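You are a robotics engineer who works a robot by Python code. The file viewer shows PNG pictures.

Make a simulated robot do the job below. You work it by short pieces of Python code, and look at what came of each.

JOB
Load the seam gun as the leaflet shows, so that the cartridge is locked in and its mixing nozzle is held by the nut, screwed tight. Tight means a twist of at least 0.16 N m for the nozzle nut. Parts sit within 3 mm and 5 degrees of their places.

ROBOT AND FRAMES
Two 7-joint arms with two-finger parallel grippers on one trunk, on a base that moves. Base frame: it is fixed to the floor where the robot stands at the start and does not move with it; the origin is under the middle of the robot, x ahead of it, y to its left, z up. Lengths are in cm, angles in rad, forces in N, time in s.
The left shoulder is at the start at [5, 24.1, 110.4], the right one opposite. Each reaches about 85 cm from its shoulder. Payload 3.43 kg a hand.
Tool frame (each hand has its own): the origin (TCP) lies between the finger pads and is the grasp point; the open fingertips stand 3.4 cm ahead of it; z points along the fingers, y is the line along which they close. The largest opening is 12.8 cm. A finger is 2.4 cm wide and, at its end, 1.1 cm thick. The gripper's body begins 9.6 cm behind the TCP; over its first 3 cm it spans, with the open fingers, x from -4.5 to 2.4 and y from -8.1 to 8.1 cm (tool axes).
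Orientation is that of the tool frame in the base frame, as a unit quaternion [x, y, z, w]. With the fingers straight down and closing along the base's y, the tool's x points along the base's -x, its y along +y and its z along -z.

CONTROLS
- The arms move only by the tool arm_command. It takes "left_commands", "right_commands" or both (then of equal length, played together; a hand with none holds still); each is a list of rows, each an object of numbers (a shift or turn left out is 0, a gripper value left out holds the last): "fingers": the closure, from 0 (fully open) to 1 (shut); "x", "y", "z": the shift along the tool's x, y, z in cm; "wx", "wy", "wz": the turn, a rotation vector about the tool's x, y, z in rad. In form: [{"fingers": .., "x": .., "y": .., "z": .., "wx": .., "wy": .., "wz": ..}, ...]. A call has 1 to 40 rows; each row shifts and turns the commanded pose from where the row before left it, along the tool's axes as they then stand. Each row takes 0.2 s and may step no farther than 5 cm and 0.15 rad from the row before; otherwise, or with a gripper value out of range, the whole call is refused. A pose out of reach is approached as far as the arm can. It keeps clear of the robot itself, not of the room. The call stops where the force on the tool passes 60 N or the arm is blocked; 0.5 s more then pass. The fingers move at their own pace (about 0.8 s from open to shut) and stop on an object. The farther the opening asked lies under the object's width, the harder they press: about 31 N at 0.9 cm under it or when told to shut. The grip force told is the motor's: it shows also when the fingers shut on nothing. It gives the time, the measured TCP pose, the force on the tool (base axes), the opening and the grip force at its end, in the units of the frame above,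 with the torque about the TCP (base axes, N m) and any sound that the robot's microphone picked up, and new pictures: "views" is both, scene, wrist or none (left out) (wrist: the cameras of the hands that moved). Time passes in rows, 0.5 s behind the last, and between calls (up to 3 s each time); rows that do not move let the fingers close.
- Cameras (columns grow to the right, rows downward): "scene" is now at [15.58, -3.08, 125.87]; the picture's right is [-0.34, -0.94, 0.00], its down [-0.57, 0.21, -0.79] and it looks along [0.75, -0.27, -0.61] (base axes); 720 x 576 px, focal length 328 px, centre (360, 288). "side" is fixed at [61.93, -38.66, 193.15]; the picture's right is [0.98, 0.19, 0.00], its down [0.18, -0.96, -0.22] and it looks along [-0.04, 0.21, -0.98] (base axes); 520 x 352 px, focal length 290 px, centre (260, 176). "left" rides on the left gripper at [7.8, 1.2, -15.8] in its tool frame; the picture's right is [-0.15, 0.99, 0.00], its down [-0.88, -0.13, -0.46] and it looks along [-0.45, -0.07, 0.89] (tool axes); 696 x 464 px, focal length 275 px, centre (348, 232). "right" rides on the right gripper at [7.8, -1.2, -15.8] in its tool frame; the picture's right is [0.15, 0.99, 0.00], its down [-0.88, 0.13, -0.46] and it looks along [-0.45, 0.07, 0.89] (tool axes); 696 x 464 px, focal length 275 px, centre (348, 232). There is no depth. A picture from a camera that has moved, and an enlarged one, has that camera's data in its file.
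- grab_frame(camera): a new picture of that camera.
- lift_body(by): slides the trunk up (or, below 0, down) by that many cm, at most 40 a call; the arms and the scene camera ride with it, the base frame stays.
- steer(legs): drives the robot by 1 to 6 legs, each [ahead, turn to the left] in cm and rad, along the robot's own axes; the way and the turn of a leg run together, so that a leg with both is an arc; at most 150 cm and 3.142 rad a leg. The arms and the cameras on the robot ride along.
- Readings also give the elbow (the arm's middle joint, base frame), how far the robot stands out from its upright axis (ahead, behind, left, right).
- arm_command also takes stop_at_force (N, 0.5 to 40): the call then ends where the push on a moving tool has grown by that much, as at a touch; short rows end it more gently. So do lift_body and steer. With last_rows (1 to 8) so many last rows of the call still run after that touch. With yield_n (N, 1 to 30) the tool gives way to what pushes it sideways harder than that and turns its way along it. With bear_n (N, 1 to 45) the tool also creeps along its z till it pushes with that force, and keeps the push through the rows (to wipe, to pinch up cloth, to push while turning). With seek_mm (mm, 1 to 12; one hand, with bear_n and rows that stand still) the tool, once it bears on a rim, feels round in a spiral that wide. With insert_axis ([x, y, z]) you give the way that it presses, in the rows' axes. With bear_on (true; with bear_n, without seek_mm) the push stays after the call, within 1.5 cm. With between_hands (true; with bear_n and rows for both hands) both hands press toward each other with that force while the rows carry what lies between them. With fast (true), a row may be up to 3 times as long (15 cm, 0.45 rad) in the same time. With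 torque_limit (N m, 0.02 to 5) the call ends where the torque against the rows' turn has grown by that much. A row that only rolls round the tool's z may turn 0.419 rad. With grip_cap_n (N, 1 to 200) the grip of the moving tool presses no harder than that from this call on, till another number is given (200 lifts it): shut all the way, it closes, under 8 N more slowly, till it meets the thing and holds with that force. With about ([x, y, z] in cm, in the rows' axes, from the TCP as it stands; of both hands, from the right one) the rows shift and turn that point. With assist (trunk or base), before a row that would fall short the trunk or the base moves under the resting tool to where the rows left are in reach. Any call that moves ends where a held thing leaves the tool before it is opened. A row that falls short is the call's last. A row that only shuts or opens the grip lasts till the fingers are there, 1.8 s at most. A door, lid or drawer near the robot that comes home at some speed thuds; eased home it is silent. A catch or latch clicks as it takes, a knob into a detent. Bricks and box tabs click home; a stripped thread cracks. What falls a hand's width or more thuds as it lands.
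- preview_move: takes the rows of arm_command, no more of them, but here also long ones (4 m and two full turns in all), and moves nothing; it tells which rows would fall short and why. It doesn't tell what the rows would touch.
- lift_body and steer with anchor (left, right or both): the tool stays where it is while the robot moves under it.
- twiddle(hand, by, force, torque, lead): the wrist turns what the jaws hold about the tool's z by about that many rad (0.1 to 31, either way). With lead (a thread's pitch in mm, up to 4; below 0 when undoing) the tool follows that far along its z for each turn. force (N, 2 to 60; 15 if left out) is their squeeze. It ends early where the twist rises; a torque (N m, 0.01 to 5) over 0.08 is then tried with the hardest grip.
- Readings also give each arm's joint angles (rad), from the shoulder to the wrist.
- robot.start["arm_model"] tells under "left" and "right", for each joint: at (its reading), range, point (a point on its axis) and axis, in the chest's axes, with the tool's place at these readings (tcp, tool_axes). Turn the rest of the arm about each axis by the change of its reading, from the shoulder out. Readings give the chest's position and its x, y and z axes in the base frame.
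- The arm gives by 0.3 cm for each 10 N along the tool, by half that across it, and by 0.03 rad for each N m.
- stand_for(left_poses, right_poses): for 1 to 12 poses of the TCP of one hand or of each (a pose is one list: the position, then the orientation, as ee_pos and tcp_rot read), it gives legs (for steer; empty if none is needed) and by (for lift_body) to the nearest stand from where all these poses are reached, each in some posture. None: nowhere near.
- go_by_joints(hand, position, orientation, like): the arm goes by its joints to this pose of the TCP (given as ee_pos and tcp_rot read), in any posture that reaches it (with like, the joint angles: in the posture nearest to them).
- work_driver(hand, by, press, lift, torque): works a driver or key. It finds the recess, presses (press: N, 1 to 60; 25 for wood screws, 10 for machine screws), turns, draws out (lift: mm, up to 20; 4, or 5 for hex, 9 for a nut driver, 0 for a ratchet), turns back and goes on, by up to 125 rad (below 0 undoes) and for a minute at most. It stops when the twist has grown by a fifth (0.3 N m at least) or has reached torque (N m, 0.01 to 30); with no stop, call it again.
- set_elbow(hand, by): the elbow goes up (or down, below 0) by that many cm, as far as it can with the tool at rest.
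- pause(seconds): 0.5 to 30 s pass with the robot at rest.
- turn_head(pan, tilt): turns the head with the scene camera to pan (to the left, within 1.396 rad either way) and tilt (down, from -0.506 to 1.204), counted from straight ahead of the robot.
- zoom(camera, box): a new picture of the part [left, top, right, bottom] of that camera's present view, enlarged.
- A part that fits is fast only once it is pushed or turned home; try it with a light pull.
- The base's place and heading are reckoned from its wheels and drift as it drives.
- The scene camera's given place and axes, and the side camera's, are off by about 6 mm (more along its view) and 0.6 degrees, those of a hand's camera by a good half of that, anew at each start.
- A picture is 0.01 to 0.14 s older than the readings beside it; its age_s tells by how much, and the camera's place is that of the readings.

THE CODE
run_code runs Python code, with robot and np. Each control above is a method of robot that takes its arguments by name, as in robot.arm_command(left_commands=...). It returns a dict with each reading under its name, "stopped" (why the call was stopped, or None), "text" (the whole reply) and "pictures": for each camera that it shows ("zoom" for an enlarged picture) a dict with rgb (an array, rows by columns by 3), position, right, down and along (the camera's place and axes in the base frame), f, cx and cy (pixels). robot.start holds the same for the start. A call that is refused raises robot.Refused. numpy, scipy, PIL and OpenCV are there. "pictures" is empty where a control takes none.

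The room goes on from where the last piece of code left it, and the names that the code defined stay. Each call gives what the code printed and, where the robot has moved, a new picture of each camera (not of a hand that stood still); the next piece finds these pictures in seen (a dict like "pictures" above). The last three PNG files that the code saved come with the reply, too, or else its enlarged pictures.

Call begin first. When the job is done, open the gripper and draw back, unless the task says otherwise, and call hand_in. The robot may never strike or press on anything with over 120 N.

Request:
begin()

```text
The code runs in /workdir/runs/start0.
time: 0.0
left_ee_pos: [43.95, -2.62, 107.64]
left_tcp_rot: [0.0, 1.0, -0.001, 0.0]
left_wrist_force: [0.3, -0.5, 0.4]
left_moment: [-0.01, -0.04, 0.0]
left_width: 12.81
left_grasp_force: 0.0
left_joint angles: [1.923, 0.063, -1.365, 1.262, -1.29, 1.883, -1.861]
left_elbow: [33.73, 24.03, 121.69]
right_ee_pos: [31.03, -31.42, 112.7]
right_tcp_rot: [0.001, 1.0, 0.0, 0.0]
right_wrist_force: [0.2, 0.3, 0.7]
right_moment: [0.01, -0.01, 0.03]
right_width: 12.82
right_grasp_force: 0.1
right_joint angles: [-0.051, 2.182, 0.635, 1.957, -0.778, 1.768, -2.45]
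right_elbow: [7.58, -48.89, 128.99]
trunk travel left (down, up): [-27.5, 12.6]
robot x, y, heading: [-0.08, -0.02, 0.001]
stands out: [48.5, 28.0, 30.5, 56.3]
chest position: [-0.07, 0.08, 110.41]
chest axes: [[1.0, 0.0, 0.0], [0.0, 1.0, 0.0], [0.0, 0.0, 1.0]]
head pan, tilt: [-0.346, 0.658]
at 0 s; pictures: scene, right, left, side
```

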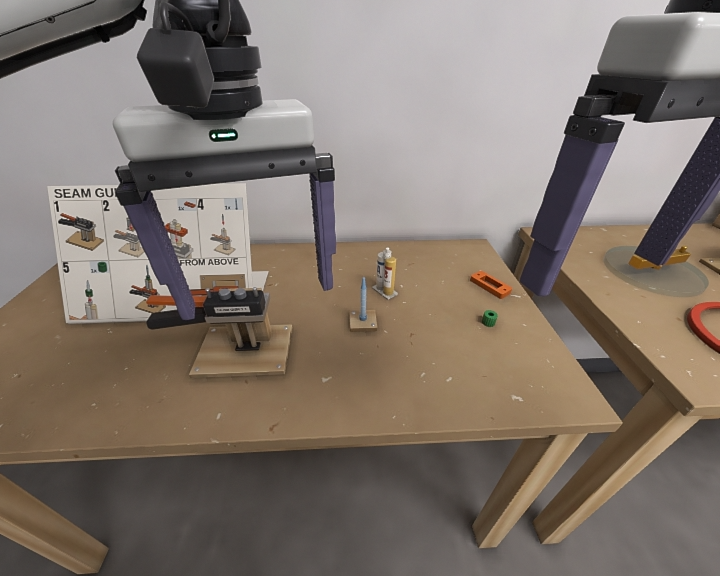

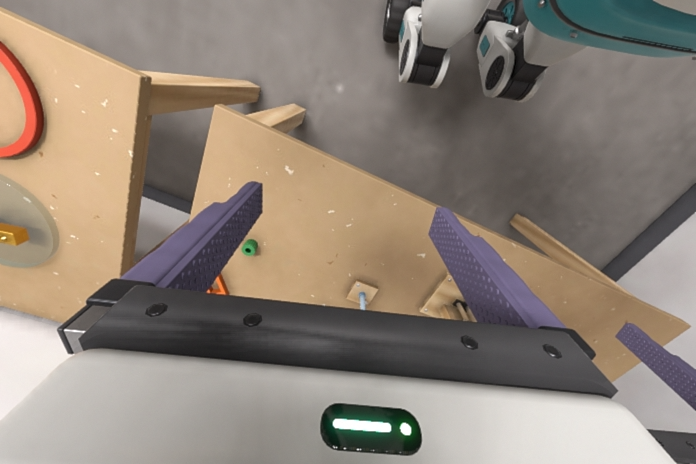

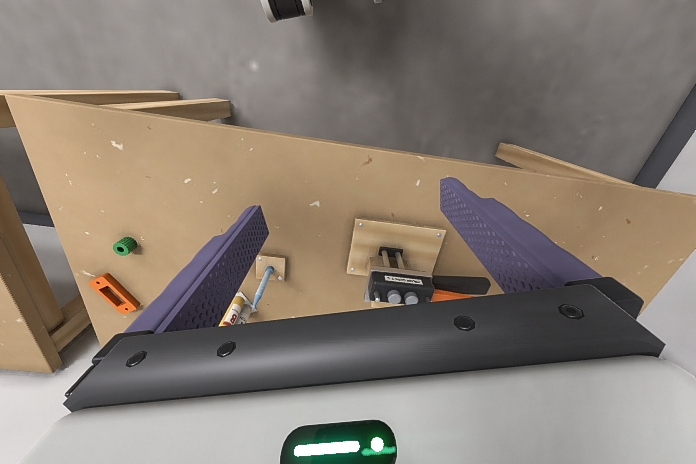

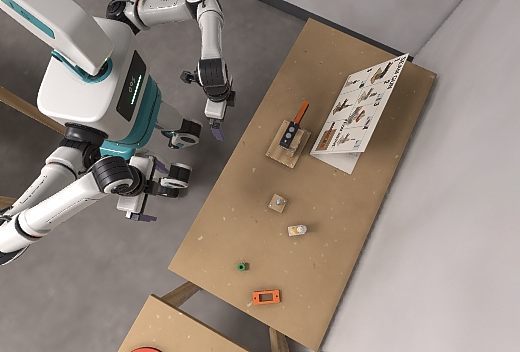

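```python
import numpy as np, cv2, json
from PIL import Image
print(robot.start.keys())
print(robot.start['arm_model'])
r=robot.zoom(camera='scene',box=[40,170,280,340])
print(r['text'])
r=robot.zoom(camera='side',box=[240,40,420,180])
r=robot.zoom(camera='scene',box=[330,230,530,350])
```

```text
dict_keys(['stopped', 'text', 'time', 'left_ee_pos', 'left_tcp_rot', 'left_wrist_force', 'left_moment', 'left_width', 'left_grasp_force', 'left_joint angles', 'left_elbow', 'right_ee_pos', 'right_tcp_rot', 'right_wrist_force', 'right_moment', 'right_width', 'right_grasp_force', 'right_joint angles', 'right_elbow', 'trunk travel left (down, up)', 'robot x, y, heading', 'stands out', 'chest position', 'chest axes', 'head pan, tilt', 'pictures', 'arm_model'])
{'left': {'at': [1.92335, 0.06248, -1.3645, 1.26117, -1.29015, 1.88391, -1.8607], 'range': [[-1.15192, 2.96706], [-0.40143, 2.56563], [-2.56563, 2.56563], [0.03491, 2.51327], [-2.86234, 2.86234], [-2.00713, 2.00713], [-3.00197, 3.00197]], 'point': [[5.0, 17.68, 0.0], [5.0, 24.12, 0.0], [13.71, 24.7, 3.21], [34.01, 24.1, 11.11], [38.42, 16.06, 14.6], [43.98, -2.53, 20.88], [43.98, -2.53, 15.38]], 'axis': [[0.0, -1.0, 0.0], [-0.3453, 0.0, 0.9385], [-0.9367, -0.0624, -0.3446], [0.35, -0.2044, -0.9142], [-0.2726, 0.9115, -0.3081], [0.9581, 0.2865, -0.0002], [0.0001, 0.0002, 1.0]], 'slides': [False, False, False, False, False, False, False], 'tcp': [43.98, -2.54, -2.72], 'tool_axes': [[-1.0, -0.0007, 0.0001], [-0.0007, 1.0, -0.0002], [-0.0001, -0.0002, -1.0]]}, 'right': {'at': [-0.05114, 2.18184, 0.63547, 1.95704, -0.77877, 1.76715, -2.45062], 'range': [[-1.15192, 2.96706], [-0.40143, 2.56563], [-2.56563, 2.56563], [0.03491, 2.51327], [-2.86234, 2.86234], [-2.00713, 2.00713], [-3.00197, 3.00197]], 'point': [[5.0, -17.67, 0.0], [5.0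, -24.11, 0.0], [5.27, -31.73, 5.33], [7.57, -48.82, 18.65], [15.51, -44.09, 21.93], [30.94, -31.36, 25.92], [30.94, -31.36, 20.42]], 'axis': [[0.0, -1.0, 0.0], [-0.9987, 0.0, 0.0512], [0.0294, -0.819, 0.573], [-0.5591, 0.4618, 0.6886], [0.7565, 0.6241, 0.1957], [-0.6363, 0.7714, -0.0002], [0.0006, 0.0002, -1.0]], 'slides': [False, False, False, False, False, False, False], 'tcp': [30.95, -31.36, 2.32], 'tool_axes': [[-1.0, 0.0012, -0.0006], [0.0012, 1.0, 0.0002], [0.0006, 0.0002, -1.0]]}}
3.00 times; it has an f, cx and cy of its own
at 0 s; pictures: 002_zoom.png, 003_zoom.png, 004_zoom.png
```

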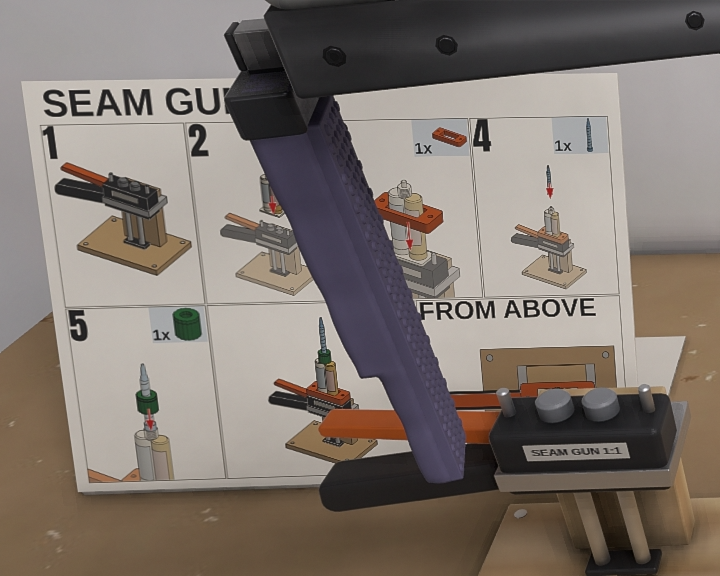

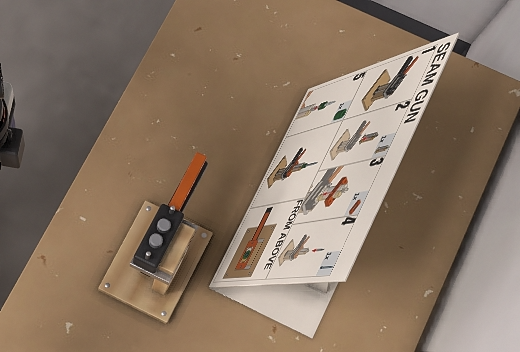

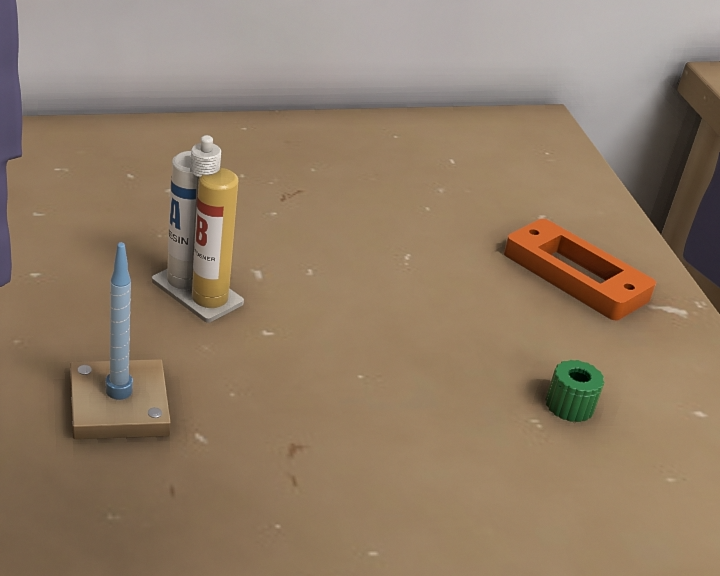

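```python
from scipy.spatial.transform import Rotation as R
S={}
def upd(r):
    for k,v in r.items():
        if k not in('pictures','text'): S[k]=v
    return r
upd(robot.start)
def pose(h):
    return np.array(S[h+'_ee_pos'],float), R.from_quat(S[h+'_tcp_rot'])
def rows_to(p0,R0,p1,R1,step=4.0,astep=0.12,n=None,fingers=None):
    p1=np.array(p1,float)
    rv=(R0.inv()*R1).as_rotvec()
    if n is None:
        n=max(1,int(np.ceil(np.linalg.norm(p1-p0)/step)),int(np.ceil(np.linalg.norm(rv)/astep)))
    rows=[]
    for i in range(n):
        Ri=R0*R.from_rotvec(rv*i/n)
        d=Ri.inv().apply((p1-p0)/n)
        row=dict(x=float(d[0]),y=float(d[1]),z=float(d[2]),wx=float(rv[0]/n),wy=float(rv[1]/n),wz=float(rv[2]/n))
        if fingers is not None: row['fingers']=fingers
        rows.append(row)
    return rows
def brief(r,h):
    print('t',r.get('time'),'stopped',r['stopped'],'| pos',r[h+'_ee_pos'],'rot',r[h+'_tcp_rot'],'F',r[h+'_wrist_force'],'M',r[h+'_moment'],'w',r[h+'_width'],'g',r[h+'_grasp_force'])
    for k in r:
        if 'sound' in k or 'heard' in k: print(k,r[k])
def cmd(h,rows,**kw):
    r=upd(robot.arm_command(**{h+'_commands':rows},**kw)); brief(r,h); return r
def goto(h,p,Rt=None,step=4.0,astep=0.12,n=None,fingers=None,**kw):
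    p0,R0=pose(h)
    if Rt is None: Rt=R0
    rows=rows_to(p0,R0,p,Rt,step,astep,n,fingers)
    for i in range(0,len(rows),40):
        r=cmd(h,rows[i:i+40],**kw)
        if r['stopped']: break
    return r
def ray(pic,u,v):
    d=np.array(pic['along'])+np.array(pic['right'])*(u-pic['cx'])/pic['f']+np.array(pic['down'])*(v-pic['cy'])/pic['f']
    return np.array(pic['position'],float),d/np.linalg.norm(d)
def tri(obs):
    A=np.zeros((3,3));b=np.zeros(3)
    rs=[ray(*o) for o in obs]
    for o,d in rs:
        M=np.eye(3)-np.outer(d,d);A+=M;b+=M@o
    p=np.linalg.solve(A,b)
    return p,[round(float(np.linalg.norm(np.cross(p-o,d))),2) for o,d in rs]
def onz(pic,u,v,z):
    o,d=ray(pic,u,v);return o+d*(z-o[2])/d[2]
def proj(pic,p):
    q=np.array(p,float)-np.array(pic['position'])
    z=q@np.array(pic['along'])
    return np.array([pic['cx']+pic['f']*(q@np.array(pic['right']))/z,pic['cy']+pic['f']*(q@np.array(pic['down']))/z])
np.set_printoptions(precision=3,suppress=True)
P0=robot.start['pictures']
print({k:v for k,v in P0['scene'].items() if k!='rgb'})
sc,sd,lf,rt=P0['scene'],P0['side'],P0['left'],P0['right']
print('nut',tri([(sc,489.5,317),(sd,242,266),(lf,125,245),(rt,250,247)]))
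print('table corner',tri([(sc,620,424),(sd,168,268),(lf,7,96),(rt,217,105)]))
print('plate',tri([(sc,491,283),(sd,266,297),(lf,114,293)]))
print('stand corner',tri([(sc,191,373),(lf,446,231)]))
print('nozzle base',tri([(sc,363,320),(sd,277,203),(lf,270,268),(rt,362,293)]))
r=goto('left',[32,30,112])
```

```text
{'position': array([ 15.58,  -3.08, 125.87]), 'right': array([-0.338, -0.941,  0.   ]), 'down': array([-0.575,  0.206, -0.792]), 'along': array([ 0.745, -0.268, -0.611]), 'f': 328.0, 'cx': 360.0, 'cy': 288.0, 'age_s': 0.032}
nut (array([ 56.998, -49.544,  75.543]), [0.48, 0.11, 0.26, 0.15])
table corner (array([ 28.784, -55.775,  73.649]), [0.8, 0.54, 0.5, 0.12])
plate (array([ 68.36 , -58.855,  74.872]), [0.53, 0.26, 0.32])
stand corner (array([63.089, 13.756, 75.571]), [0.14, 0.14])
nozzle base (array([ 66.331, -22.523,  75.228]), [0.56, 0.47, 0.38, 0.25])
t 2.3 stopped None | pos [31.85, 30.27, 112.05] rot [0.0, 1.0, -0.002, 0.001] F [0.3, 0.4, 0.2] M [0.01, -0.01, -0.01] w 12.81 g 0.1
at 2 s; pictures: scene, left, side
```

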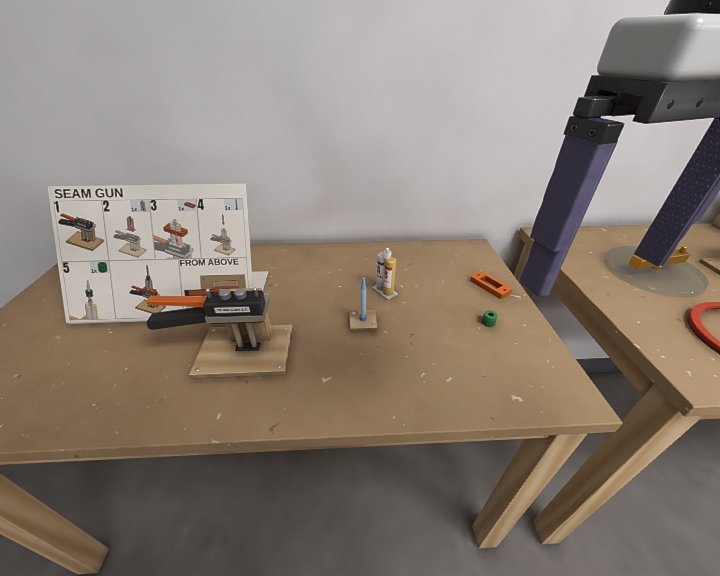

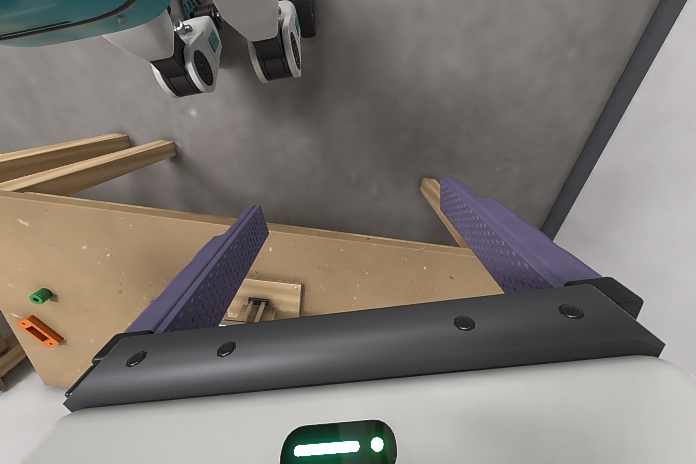

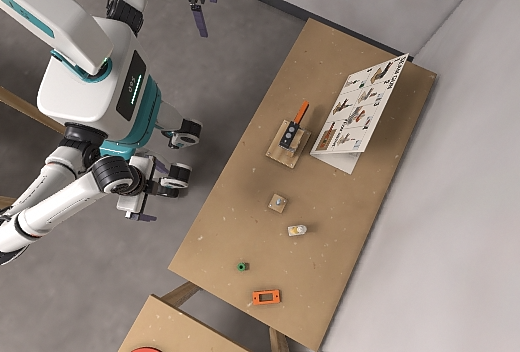

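```python
r=robot.zoom(camera='scene',box=[45,180,165,276])
r=robot.zoom(camera='scene',box=[140,180,260,276])
r=robot.zoom(camera='scene',box=[55,245,175,341])
r=robot.zoom(camera='scene',box=[140,245,260,341])
```

```text
at 2 s; pictures: 008_zoom.png, 009_zoom.png, 010_zoom.png
```

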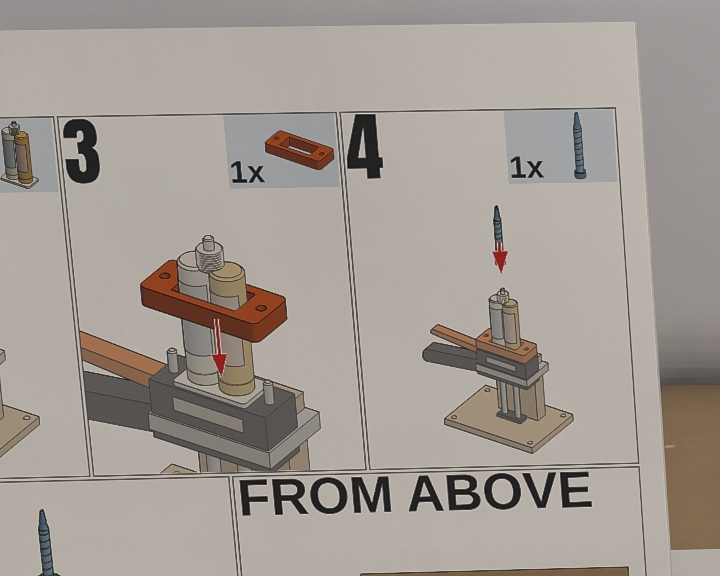

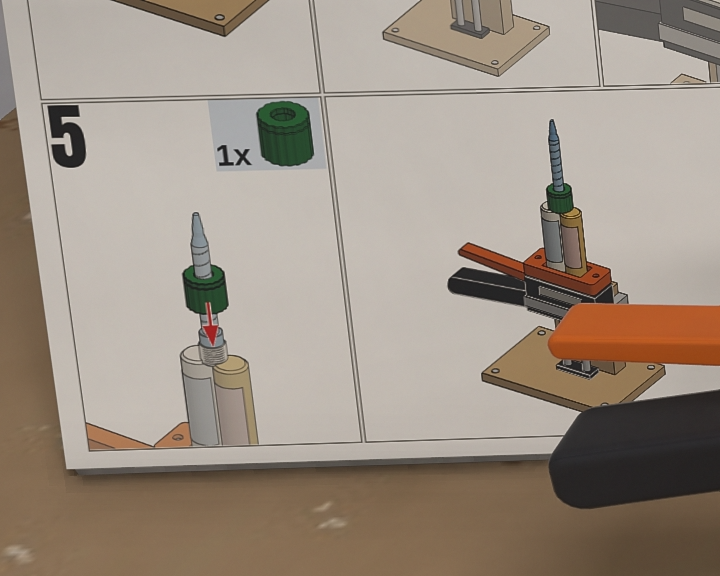

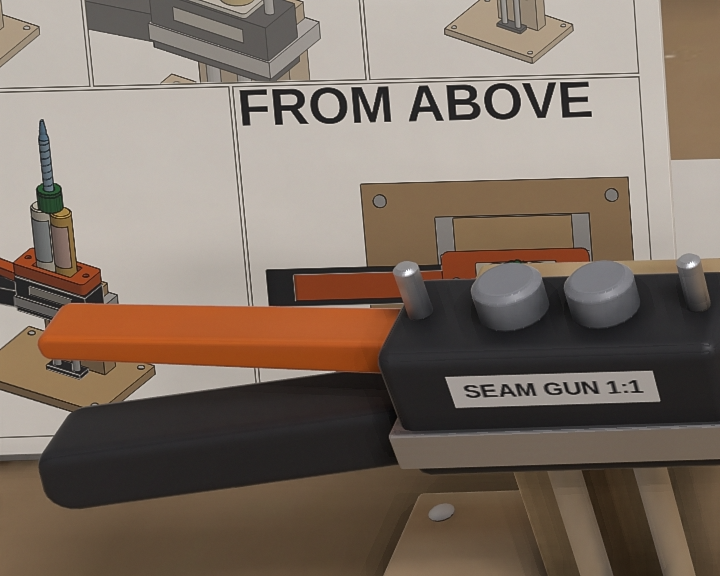

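```python
r=robot.zoom(camera='scene',box=[45,180,165,276])
r=robot.zoom(camera='side',box=[300,115,386,173])
r=robot.zoom(camera='side',box=[250,110,336,168])
```

```text
at 2 s; pictures: 011_zoom.png, 012_zoom.png, 013_zoom.png
```

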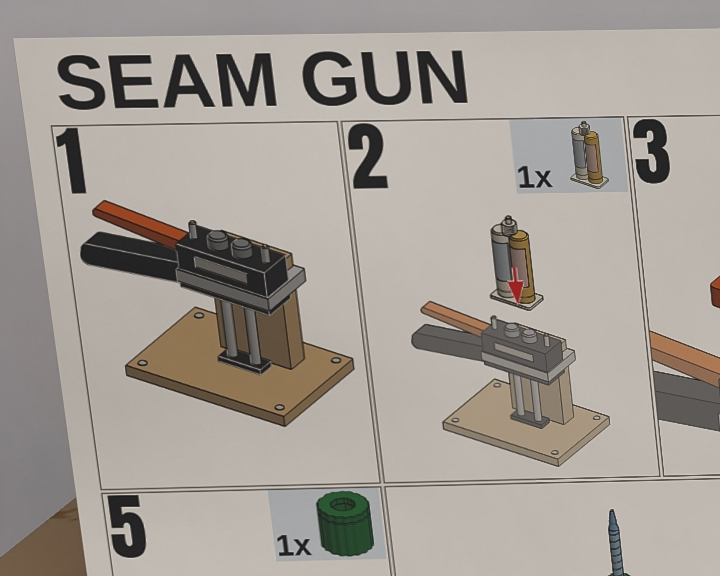

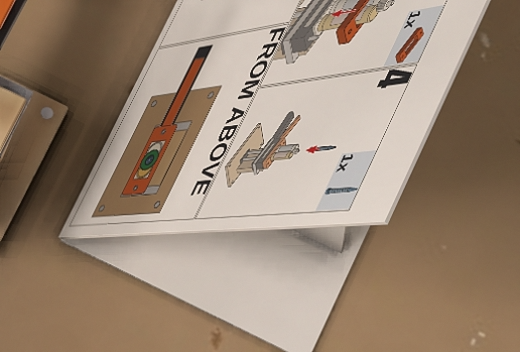

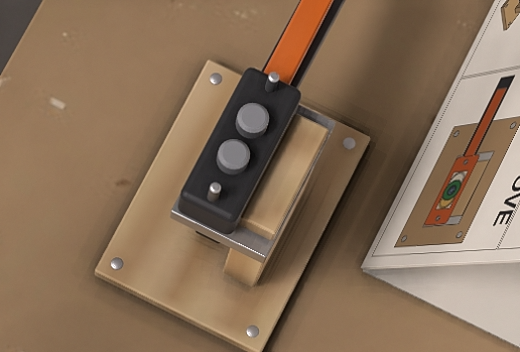

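```python
sc=seen['scene'];sd=seen['side']
zt=73.9
a=onz(sc,620,424,zt);b=onz(sc,2,457,zt);print(a,b,np.arctan2(*(b-a)[[0,1]]))
for uv in [(168,268),(309,18),(437,75),(321,348)]: print(onz(sd,*uv,zt))
print('wheels',onz(sd,200,133,10),onz(sd,189,176,10))
print('chest',onz(sd,160,100,100),onz(sd,147,148,90))
zs=robot.zoom(camera='scene',box=[180,260,300,356])['pictures']['zoom']
zd=robot.zoom(camera='side',box=[60,40,260,220])['pictures']['zoom']
down=lambda yaw: R.from_euler('z',yaw)*R.from_quat([0,1,0,0])
for yaw in (-0.35,):
    ps=[list(p)+list(down(yaw).as_quat()) for p in ([68,-59,77],[71,-30,80],[57,-49.5,78],[65,2,108],[65,2,88])]
    print(robot.stand_for(right_poses=ps))
```

```text
[ 28.809 -54.478  73.9  ] [57.34 41.11 73.9 ] 0.29006774550468717
[ 28.372 -56.029  73.9  ]
[65.29  67.938 73.9  ]
[127.376  49.019  73.9  ]
[ 91.679 -72.861  73.9  ]
wheels [ 9.203 22.527 10.   ] [ 9.094 -7.527 10.   ]
chest [ 18.526   1.704 100.   ] [ 14.222 -13.705  90.   ]
{'stopped': None, 'text': 'legs: [[0.0, -0.321], [23.72, 0.0], [0.0, 0.583]]\nby: 0.0', 'legs': [[0.0, -0.321], [23.72, 0.0], [0.0, 0.583]], 'by': 0.0, 'pictures': {}}
at 2 s; pictures: scene, side, 014_zoom.png, 015_zoom.png
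```

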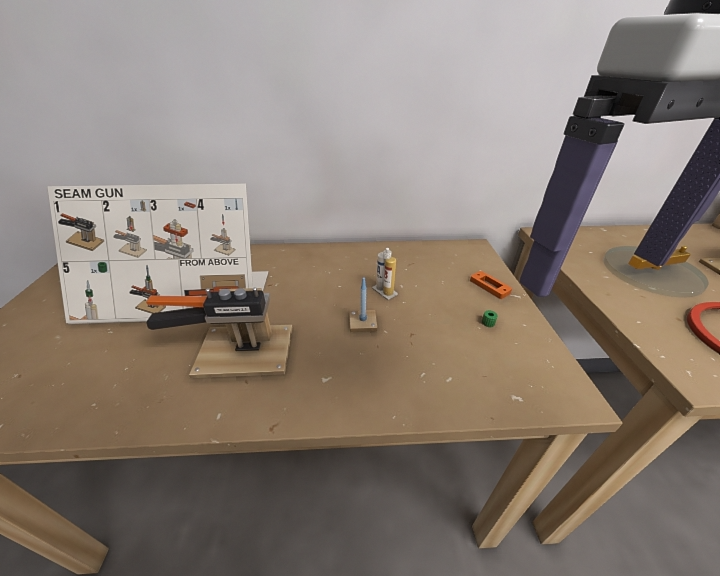

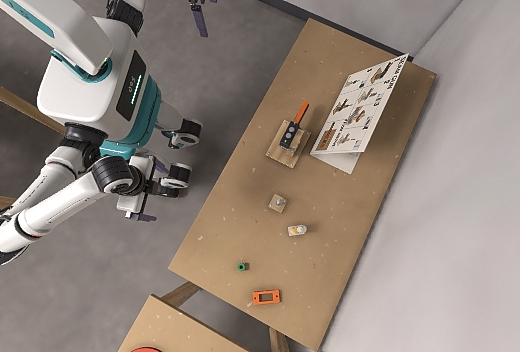

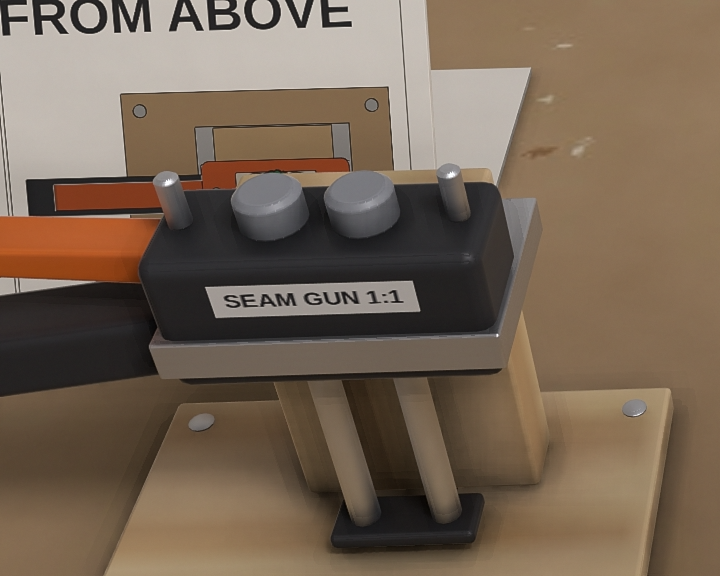

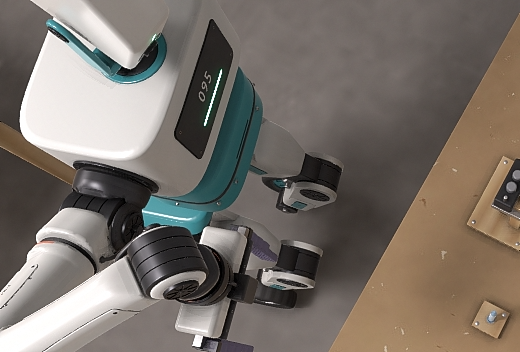

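```python
lf2=seen['left']
print('knee R',tri([(sd,177,172),(lf2,187,68),(rt,425,62)]))
print('knee L',tri([(sd,184,128),(lf2,275,52),(rt,510,72)]))
print('piston',tri([(zs,269,193),(sd,250+252/6.05,110+119/6.05)]),tri([(zs,362,190),(sd,250+233/6.05,110+154/6.05)]))
print('pins',tri([(zs,166,179),(sd,250+274/6.05,110+76/6.05)]),tri([(zs,449,171),(sd,250+215/6.05,110+188/6.05)]))
print('cart tip',tri([(sc,330+207/3.6,230+139/3.6),(sd,302.5,229)]))
print('noz tip',tri([(sc,330+121/3.6,230+243/3.6),(lf,252,311)]))
```

```text
knee R (array([ 11.982, -12.066,  40.176]), [1.09, 0.35, 1.3])
knee L (array([10.852, 12.7  , 40.351]), [2.35, 1.13, 1.7])
piston (array([65.971,  3.792, 90.154]), [0.18, 0.18]) (array([65.196,  1.253, 90.17 ]), [0.15, 0.15])
pins (array([66.805,  6.522, 90.799]), [0.11, 0.11]) (array([64.478, -1.304, 90.716]), [0.19, 0.19])
cart tip (array([ 76.915, -31.867,  80.066]), [0.49, 0.49])
noz tip (array([ 72.928, -25.805,  78.196]), [2.42, 2.42])
at 2 s; pictures: none, as the robot has not moved
```

```python
r=upd(robot.steer(legs=[[0,-0.29],[20,0],[0,0.39]]));print(r['text'])
r=upd(robot.turn_head(pan=-0.35,tilt=0.8))
```

```text
time: 6.1
left_ee_pos: [47.95, 27.21, 112.02]
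left_tcp_rot: [-0.047, 0.999, 0.0, 0.0]
left_wrist_force: [-0.5, -0.4, -0.2]
left_moment: [0.02, 0.03, 0.04]
left_width: 12.81
left_grasp_force: 0.0
left_joint angles: [2.431, 1.119, -1.696, 1.957, -0.942, 2.012, -2.183]
left_elbow: [29.57, 46.25, 121.71]
right_ee_pos: [53.05, -34.19, 112.63]
right_tcp_rot: [-0.046, 0.999, 0.0, 0.0]
right_wrist_force: [-0.6, -0.7, -0.4]
right_moment: [0.01, -0.01, 0.01]
right_width: 12.82
right_grasp_force: 0.1
right_joint angles: [-0.052, 2.185, 0.637, 1.953, -0.777, 1.768, -2.452]
right_elbow: [31.45, -53.77, 128.94]
trunk travel left (down, up): [-27.4, 12.7]
robot x, y, heading: [18.88, -6.11, 0.098]
stands out: [36.6, 28.0, 57.6, 56.2]
chest position: [19.19, -5.9, 110.25]
chest axes: [[0.9956, 0.0938, 0.0], [-0.0938, 0.9956, 0.0002], [0.0, -0.0002, 1.0]]
head pan, tilt: [-0.346, 0.658]
at 7 s; pictures: scene, right, left, side
```

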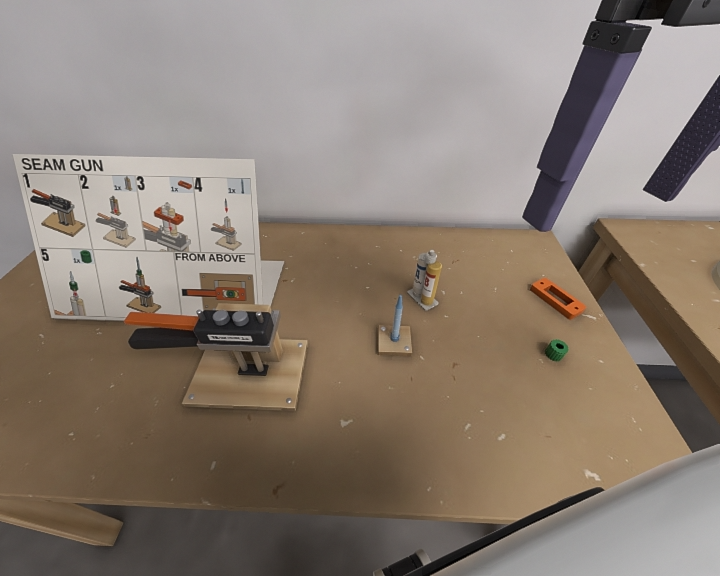

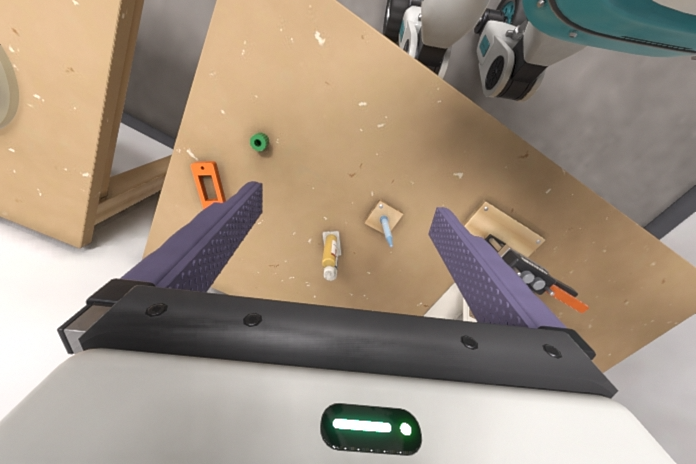

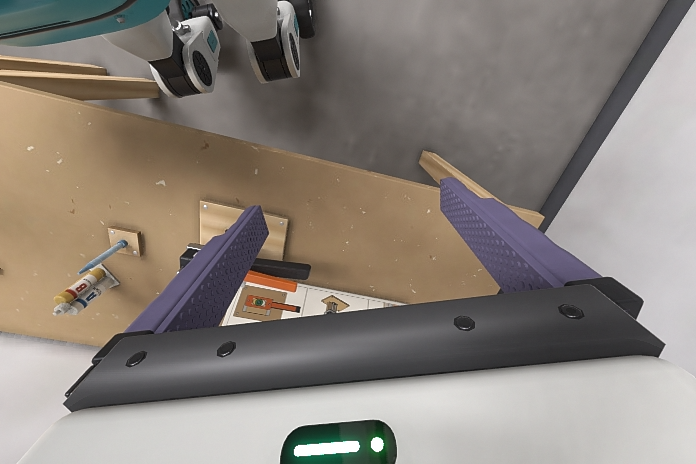

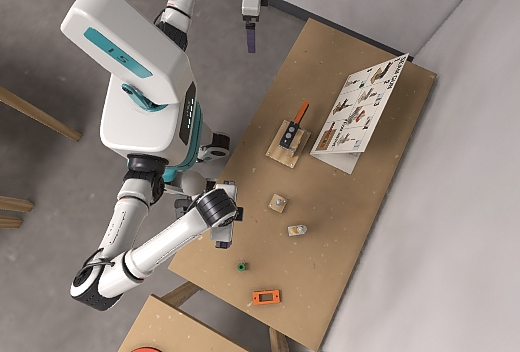

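```python
def save(name,*ims):
    h=max(i.shape[0] for i in ims)
    ims=[np.pad(i,((0,h-i.shape[0]),(0,0),(0,0))) for i in ims]
    Image.fromarray(np.hstack(ims).astype(np.uint8)).save(name)
def Z(cam,u,v,k=6):
    W,H={'scene':(720,576),'side':(520,352),'left':(696,464),'right':(696,464)}[cam]
    w,h=W/k,H/k
    l=min(max(0,u-w/2),W-w);t=min(max(0,v-h/2),H-h)
    return robot.zoom(camera=cam,box=[float(l),float(t),float(l+w),float(t+h)])['pictures']['zoom']
A0=dict(seen)
z1=Z('scene',225,300)
z2=Z('scene',420,295)
z3=Z('right',345,245)
print({k:v for k,v in z3.items() if k!='rgb'},z3['rgb'].shape)
```

```text
{'position': array([ 45.39, -35.98, 128.62]), 'right': array([-0.238,  0.971,  0.   ]), 'down': array([0.865, 0.212, 0.456]), 'along': array([ 0.442,  0.109, -0.89 ]), 'f': 1646.1, 'cx': 366.0, 'cy': 154.1, 'age_s': 0.052} (464, 696, 3)
at 7 s; pictures: 021_zoom.png, 022_zoom.png, 023_zoom.png
```

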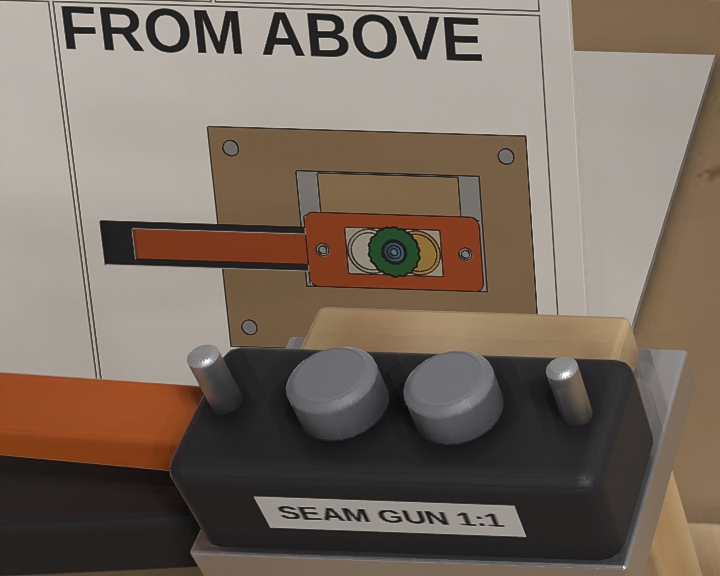

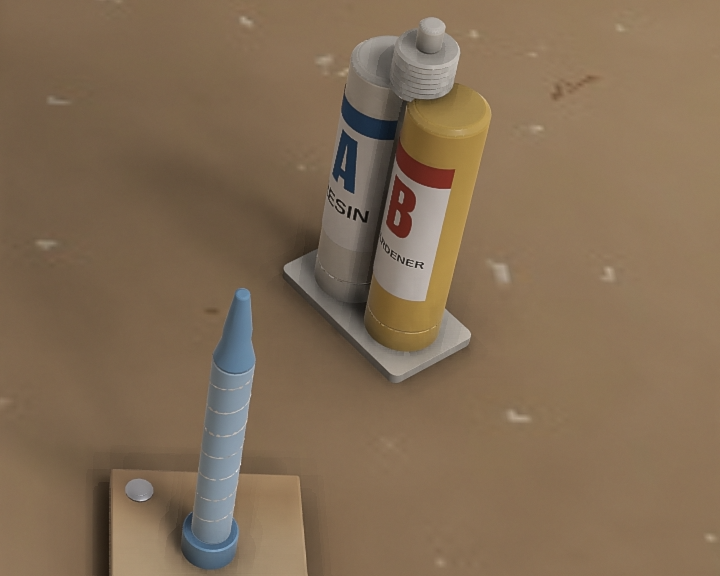

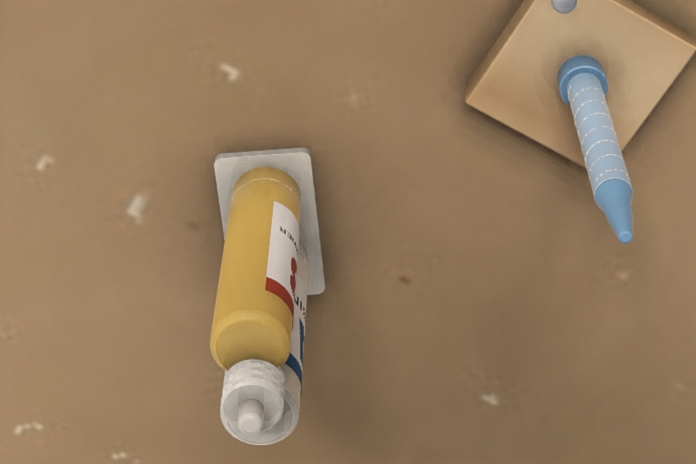

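```python
z4=Z('left',95,280)
z5=Z('side',290,218)
print('tip',tri([(z2,432,25),(z3,251,417)]))
c1=tri([(z2,396,378),(z3,310,152)]);c2=tri([(z2,282,268),(z3,326,294)]);c3=tri([(z2,473,335),(z3,213,158)])
print(c1,c2,c3)
print(np.linalg.norm(c1[0]-c2[0]),np.linalg.norm(c1[0]-c3[0]),np.arctan2(*(c2[0]-c1[0])[[1,0]]))
print('noz tip',tri([(z2,243,294),(z3,625,236)]))
print('noz base',tri([(z2,209,537),(z3,583,82)]))
print('Btop',tri([(z2,450,108),(z3,251,343)]))
```

```text
tip (array([ 76.585, -32.07 ,  85.98 ]), [0.04, 0.04])
(array([ 73.156, -31.337,  73.51 ]), [0.04, 0.04]) (array([ 79.022, -29.357,  73.566]), [0.09, 0.09]) (array([ 74.432, -34.806,  73.289]), [0.01, 0.01])
6.191611078188547 3.7028790613092863 0.3255293574579255
noz tip (array([ 67.37 , -22.635,  86.052]), [0.0, 0.0])
noz base (array([ 67.382, -22.585,  75.059]), [0.03, 0.03])
Btop (array([ 75.338, -32.495,  83.628]), [0.02, 0.02])
at 7 s; pictures: 024_zoom.png, 025_zoom.png
```

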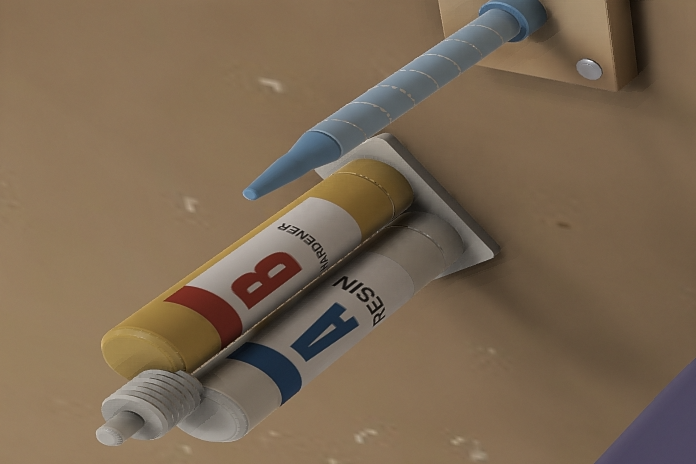

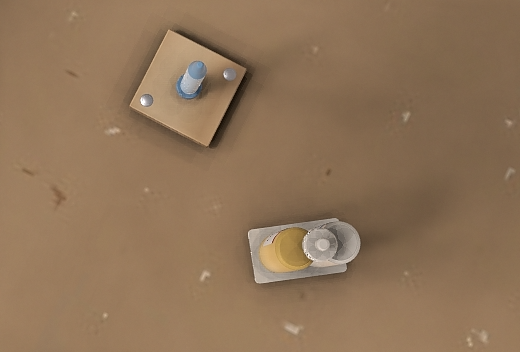

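```python
def hi(cam,k=3,rows=None,cols=None):
    W,H={'scene':(720,576),'side':(520,352),'left':(696,464),'right':(696,464)}[cam]
    rows=rows or range(k); cols=cols or range(k)
    out=np.zeros((H*k,W*k,3),np.uint8);base=None
    for j in rows:
        for i in cols:
            z=robot.zoom(camera=cam,box=[W*i/k,H*j/k,W*(i+1)/k,H*(j+1)/k])['pictures']['zoom']
            out[j*H:(j+1)*H,i*W:(i+1)*W]=z['rgb']
            if base is None:
                base=dict(z);base['cx']=z['cx']+i*W;base['cy']=z['cy']+j*H
            else:
                if abs(z['cx']+i*W-base['cx'])>0.3 or abs(z['cy']+j*H-base['cy'])>0.3: print('tile off',i,j,z['cx']+i*W-base['cx'],z['cy']+j*H-base['cy'],z['f'])
    base['rgb']=out;base['cam']=cam
    if cam in('left','right'): base['tcp']=pose(cam)
    return base
def prev(h,seq):
    p0,R0=pose(h);rows=[]
    for p,Rt in seq:
        rows+=rows_to(p0,R0,p,Rt,step=30,astep=0.8);p0,R0=np.array(p,float),Rt
    r=robot.preview_move(**{h+'_commands':rows});print(r['text']);return r
seq=[([70,-30,97],down(0.33)),([72,-28,97],down(-0.7)),([72,-28,97],down(-1.7)),([74,-31,97],down(-2.8)),([64,-42,95],down(-2.0)),([64,-20,102],down(-1.86)),([65,2,102],down(-1.86)),([65,2,118],down(-1.86))]
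prev('right',seq)
seq=[([76.6,-32,95],down(0.33)),([76.6,-32,83],down(0.33)),([76.6,-32,102],down(0.33)),([65.6,2.5,104],down(1.28)),([65.6,2.5,98],down(1.28)),([65.6,2.5,118],down(1.28))]
prev('right',seq)
V=[]
v=hi('right',2);print({k:x for k,x in v.items() if k!='rgb'});V.append(v)
save('a.png',v['rgb'])
```

```text
right hand would fall short: row 10, 11 (row 10: joint 1, 2 at its end (1 is at the shoulder); short by 16.9 cm and 0.0 rad; another posture of the arm reaches the last pose; with assist the robot looks for a place from which the rows are in reach)
right hand would fall short: row 4, 5, 6, 7 (row 4: joint 1, 2 at its end (1 is at the shoulder); short by 5.7 cm and 0.157 rad; another posture of the arm reaches the last pose; with assist the robot looks for a place from which the rows are in reach)
{'position': array([ 45.39, -35.98, 128.62]), 'right': array([-0.238,  0.971,  0.   ]), 'down': array([0.865, 0.212, 0.456]), 'along': array([ 0.442,  0.109, -0.89 ]), 'f': 549.2, 'cx': 696.0, 'cy': 464.0, 'age_s': 0.052, 'cam': 'right', 'tcp': (array([ 53.07, -34.14, 112.64]), Rotation.from_matrix(array([[-0.996, -0.092,  0.   ],
                            [-0.092,  0.996,  0.   ],
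                            [-0.   ,  0.   , -1.   ]])))}
at 7 s; pictures: scene, side, a.png
```

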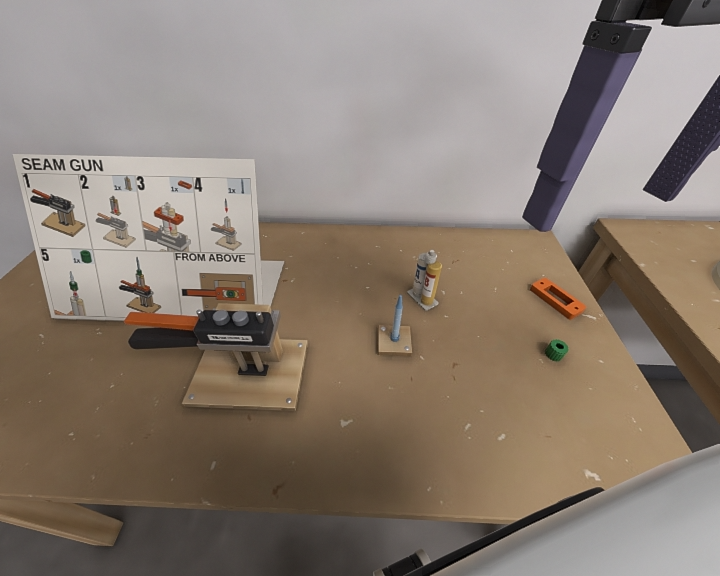

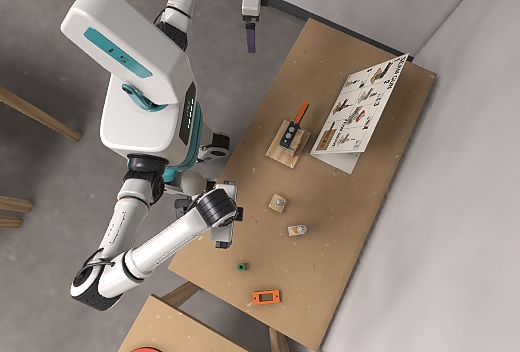

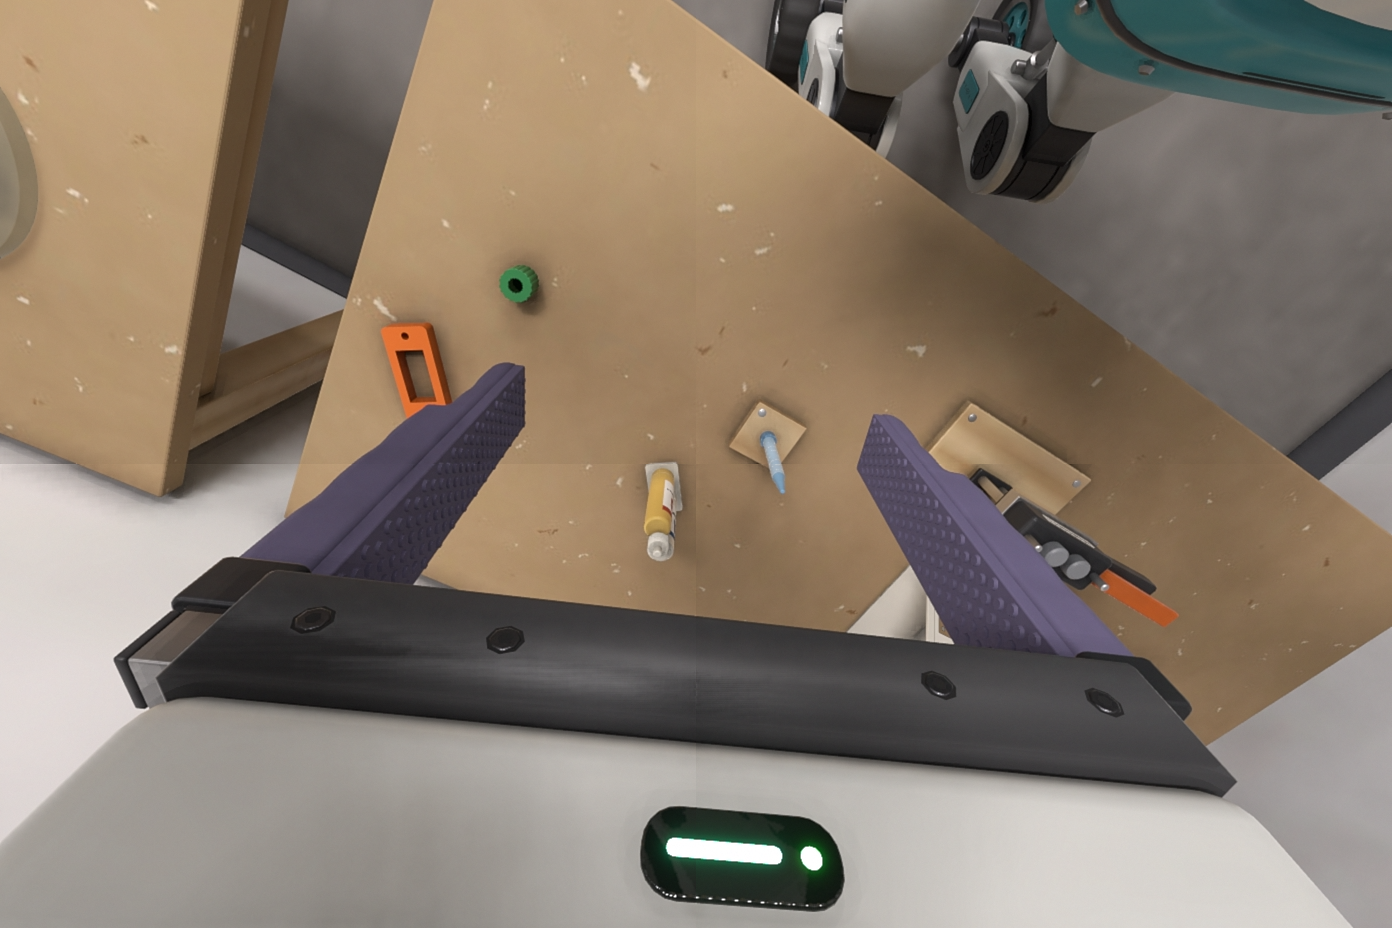

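```python
from scipy.optimize import least_squares
AM=robot.start['arm_model']
def chest():
    return np.array(S['chest position'],float),np.array(S['chest axes'],float).T
def fk(h,q,dz=0):
    m=AM[h];Rm=np.eye(3);t=np.zeros(3);pts=[]
    for i in range(7):
        a=np.array(m['axis'][i]);a=a/np.linalg.norm(a);p=np.array(m['point'][i])
        pts.append(Rm@p+t)
        Ri=R.from_rotvec(a*(q[i]-m['at'][i])).as_matrix()
        t=t+Rm@(p-Ri@p);Rm=Rm@Ri
    cp,cR=chest();cp=cp+[0,0,dz]
    return cR@(Rm@np.array(m['tcp'])+t)+cp,R.from_matrix(cR@Rm@np.array(m['tool_axes']).T),[cR@x+cp for x in pts]
def ik(h,p,Rt,q0,dz=0,w=0.02):
    rg=np.array(AM[h]['range']);q0=np.clip(q0,rg[:,0]+0.02,rg[:,1]-0.02)
    def f(q):
        pp,RR,_=fk(h,q,dz)
        return np.r_[pp-p,20*(RR.inv()*Rt).as_rotvec(),w*(q-q0)]
    s=least_squares(f,q0,bounds=(rg[:,0]+0.01,rg[:,1]-0.01),max_nfev=60)
    return s.x,np.linalg.norm(s.fun[:6])
p,Rr,pts=fk('right',S['right_joint angles']);print(p,Rr.as_quat(),pts[3],S['right_ee_pos'],S['right_elbow'])
rng=np.random.default_rng(0)
def sols(h,p,Rt,dz=0,n=25):
    rg=np.array(AM[h]['range']);out=[]
    for i in range(n):
        q,e=ik(h,np.array(p,float),Rt,rng.uniform(rg[:,0],rg[:,1]),dz,w=0.002)
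        if e<0.1: out.append((round(float(np.min(np.minimum(q-rg[:,0],rg[:,1]-q))),2),q,fk(h,q,dz)[2][3]))
    out.sort(key=lambda x:-x[0]);return out
for nm,p,y in [('cart',[76.6,-32,83],-2.8),('gun lo',[65.6,2.5,93],-1.86),('gun hi',[65.6,2.5,114],-1.86),('plate',[69,-59,76.5],-3.0),('nut',[57,-49.5,77],-1.86)]:
    for dz in (0,10):
        print(nm,dz)
        for s in sols('right',p,down(y),dz,14)[:4]: print('  ',s)
```

```text
[ 52.999 -34.151 112.686] [-0.047  0.999  0.     0.001] [ 31.342 -53.704 128.978] [53.07, -34.14, 112.64] [31.45, -53.77, 128.94]
cart 0
   (0.39, array([ 1.349,  0.789, -1.328,  1.336, -1.742,  1.615,  0.278]), array([ 51.043, -47.797, 105.601]))
   (0.13, array([ 1.984,  0.629, -2.432,  1.337, -1.054,  1.103,  0.187]), array([ 52.219, -44.238, 119.228]))
   (0.07, array([ 1.95 , -0.335,  2.359,  1.337,  1.003,  1.074, -0.954]), array([ 53.631, -17.932, 119.942]))
   (0.04, array([ 1.916, -0.366,  2.289,  1.337,  1.072,  1.114, -0.98 ]), array([ 53.602, -17.116, 118.972]))
cart 10
   (0.63, array([ 1.509,  0.719, -1.934,  1.235, -1.478,  1.175,  0.259]), array([ 52.586, -46.034, 118.005]))
   (0.35, array([ 1.657,  0.656, -2.216,  1.235, -1.28 ,  1.042,  0.23 ]), array([ 53.539, -44.566, 121.227]))
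   (0.21, array([ 0.773,  0.483, -0.499,  1.235, -2.445,  1.793,  0.008]), array([ 48.358, -40.945, 101.5  ]))
   (0.14, array([ 0.846, -0.262,  0.696,  1.235,  2.462,  1.8  , -0.786]), array([ 49.369, -20.423, 101.316]))
gun lo 0
   (0.32, array([ 1.655,  0.053, -1.478,  1.304, -1.515,  1.686,  0.071]), array([ 57.207, -26.143, 113.026]))
   (0.12, array([ 2.304, -0.226, -2.449,  1.304, -0.419,  1.079, -0.342]), array([ 48.829, -19.067, 129.138]))
   (0.01, array([ 2.153, -0.086, -2.196,  1.305,  2.37 , -1.198,  2.992]), array([ 52.243, -22.675, 126.183]))
gun lo 10
   (0.46, array([ 1.504,  0.06 , -1.599,  1.32 , -1.627,  1.524,  0.075]), array([ 57.28 , -26.346, 118.125]))
   (0.45, array([ 1.613,  0.049, -1.749,  1.32 , -1.486,  1.411,  0.073]), array([ 57.306, -26.027, 121.189]))
   (0.38, array([ 1.824, -0.023, -2.048,  1.32 , -1.179,  1.188,  0.017]), array([ 56.267, -24.076, 127.101]))
   (0.06, array([ 2.063, -0.21 , -2.425,  1.32 ,  2.464, -0.937,  2.946]), array([ 52.786, -19.124, 133.099]))
gun hi 0
   (0.11, array([ 2.158, -0.103, -1.593,  0.829, -1.068,  1.893, -0.178]), array([ 51.361, -21.837, 127.179]))
   (0.11, array([ 2.156, -0.103, -1.587,  0.829, -1.073,  1.895, -0.177]), array([ 51.398, -21.834, 127.124]))
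   (0.04, array([ 2.155, -0.103, -1.586,  0.829,  2.067, -1.896,  2.965]), array([ 51.409, -21.843, 127.112]))
   (0.01, array([ 2.098, -0.106, -1.46 ,  0.829,  1.945, -1.949,  2.992]), array([ 52.185, -21.697, 125.83 ]))
gun hi 10
   (0.38, array([ 2.172, -0.026, -1.909,  1.147, -0.884,  1.542, -0.13 ]), array([ 51.963, -24.285, 137.202]))
   (0.3, array([ 1.992,  0.009, -1.618,  1.147, -1.168,  1.704, -0.032]), array([ 54.499, -25.027, 132.84 ]))
   (0.24, array([ 1.926,  0.009, -1.512,  1.147, -1.268,  1.768, -0.008]), array([ 55.194, -24.949, 131.127]))
   (0.12, array([ 1.805, -0.01 , -1.318,  1.147, -1.453,  1.892,  0.019]), array([ 56.113, -24.328, 127.911]))
plate 0
   (0.73, array([ 1.459,  1.265, -1.767,  1.186, -1.486,  1.278, -0.135]), array([ 40.223, -57.2  , 108.601]))
   (0.46, array([ 0.738,  1.171, -0.688,  1.186, -1.875,  1.544, -0.165]), array([ 39.086, -56.401, 101.502]))
   (0.44, array([ 0.708,  1.156, -0.63 ,  1.186, -1.904,  1.563, -0.171]), array([ 39.081, -56.231, 100.986]))
   (0.27, array([ 1.81 ,  0.29 ,  2.294,  1.186,  0.968,  0.979, -1.246]), array([ 56.042, -36.951, 115.894]))
plate 10
   (0.72, array([ 0.728,  1.071, -0.898,  0.987, -1.828,  1.288, -0.226]), array([ 40.607, -54.644, 108.958]))
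   (0.56, array([ 1.14 ,  0.162,  1.64 ,  0.987,  1.934,  1.346, -1.253]), array([ 54.427, -33.773, 107.495]))
   (0.53, array([ 0.996,  0.17 ,  1.393,  0.987, -0.951, -1.475,  1.959]), array([ 52.567, -34.15 , 104.128]))
   (0.46, array([ 1.401,  1.094, -2.104,  0.987, -1.22 ,  0.966, -0.243]), array([ 44.249, -54.597, 116.581]))
nut 0
   (0.57, array([ 1.634,  1.599, -1.952,  1.939, -1.69 ,  1.275, -0.83 ]), array([ 30.385, -60.215, 109.562]))
   (0.57, array([ 1.327,  1.597, -1.652,  1.939,  1.457, -1.266,  2.313]), array([ 30.459, -60.209, 109.804]))
   (0.48, array([-0.475,  2.09 , -0.246,  1.939,  1.853, -0.725,  2.26 ]), array([ 37.532, -55.632, 122.674]))
   (0.19, array([ 1.673, -0.208,  1.99 ,  1.939, -1.521, -1.164,  0.235]), array([ 56.5  , -21.925, 112.568]))
nut 10
   (0.73, array([ 0.618,  1.446, -1.187,  1.78 , -1.815,  1.046, -0.811]), array([ 33.203, -59.435, 116.044]))
   (0.73, array([-0.092,  1.284, -0.313,  1.78 ,  1.188, -1.25 ,  2.258]), array([ 30.255, -58.74 , 110.757]))
   (0.73, array([-0.04 ,  1.322, -0.397,  1.78 ,  1.215, -1.212,  2.274]), array([ 30.754, -58.984, 111.783]))
   (0.71, array([-0.135,  1.236, -0.23 ,  1.779, -1.988,  1.298, -0.904]), array([ 29.68 , -58.36 , 109.463]))
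at 7 s; pictures: none, as the robot has not moved
```

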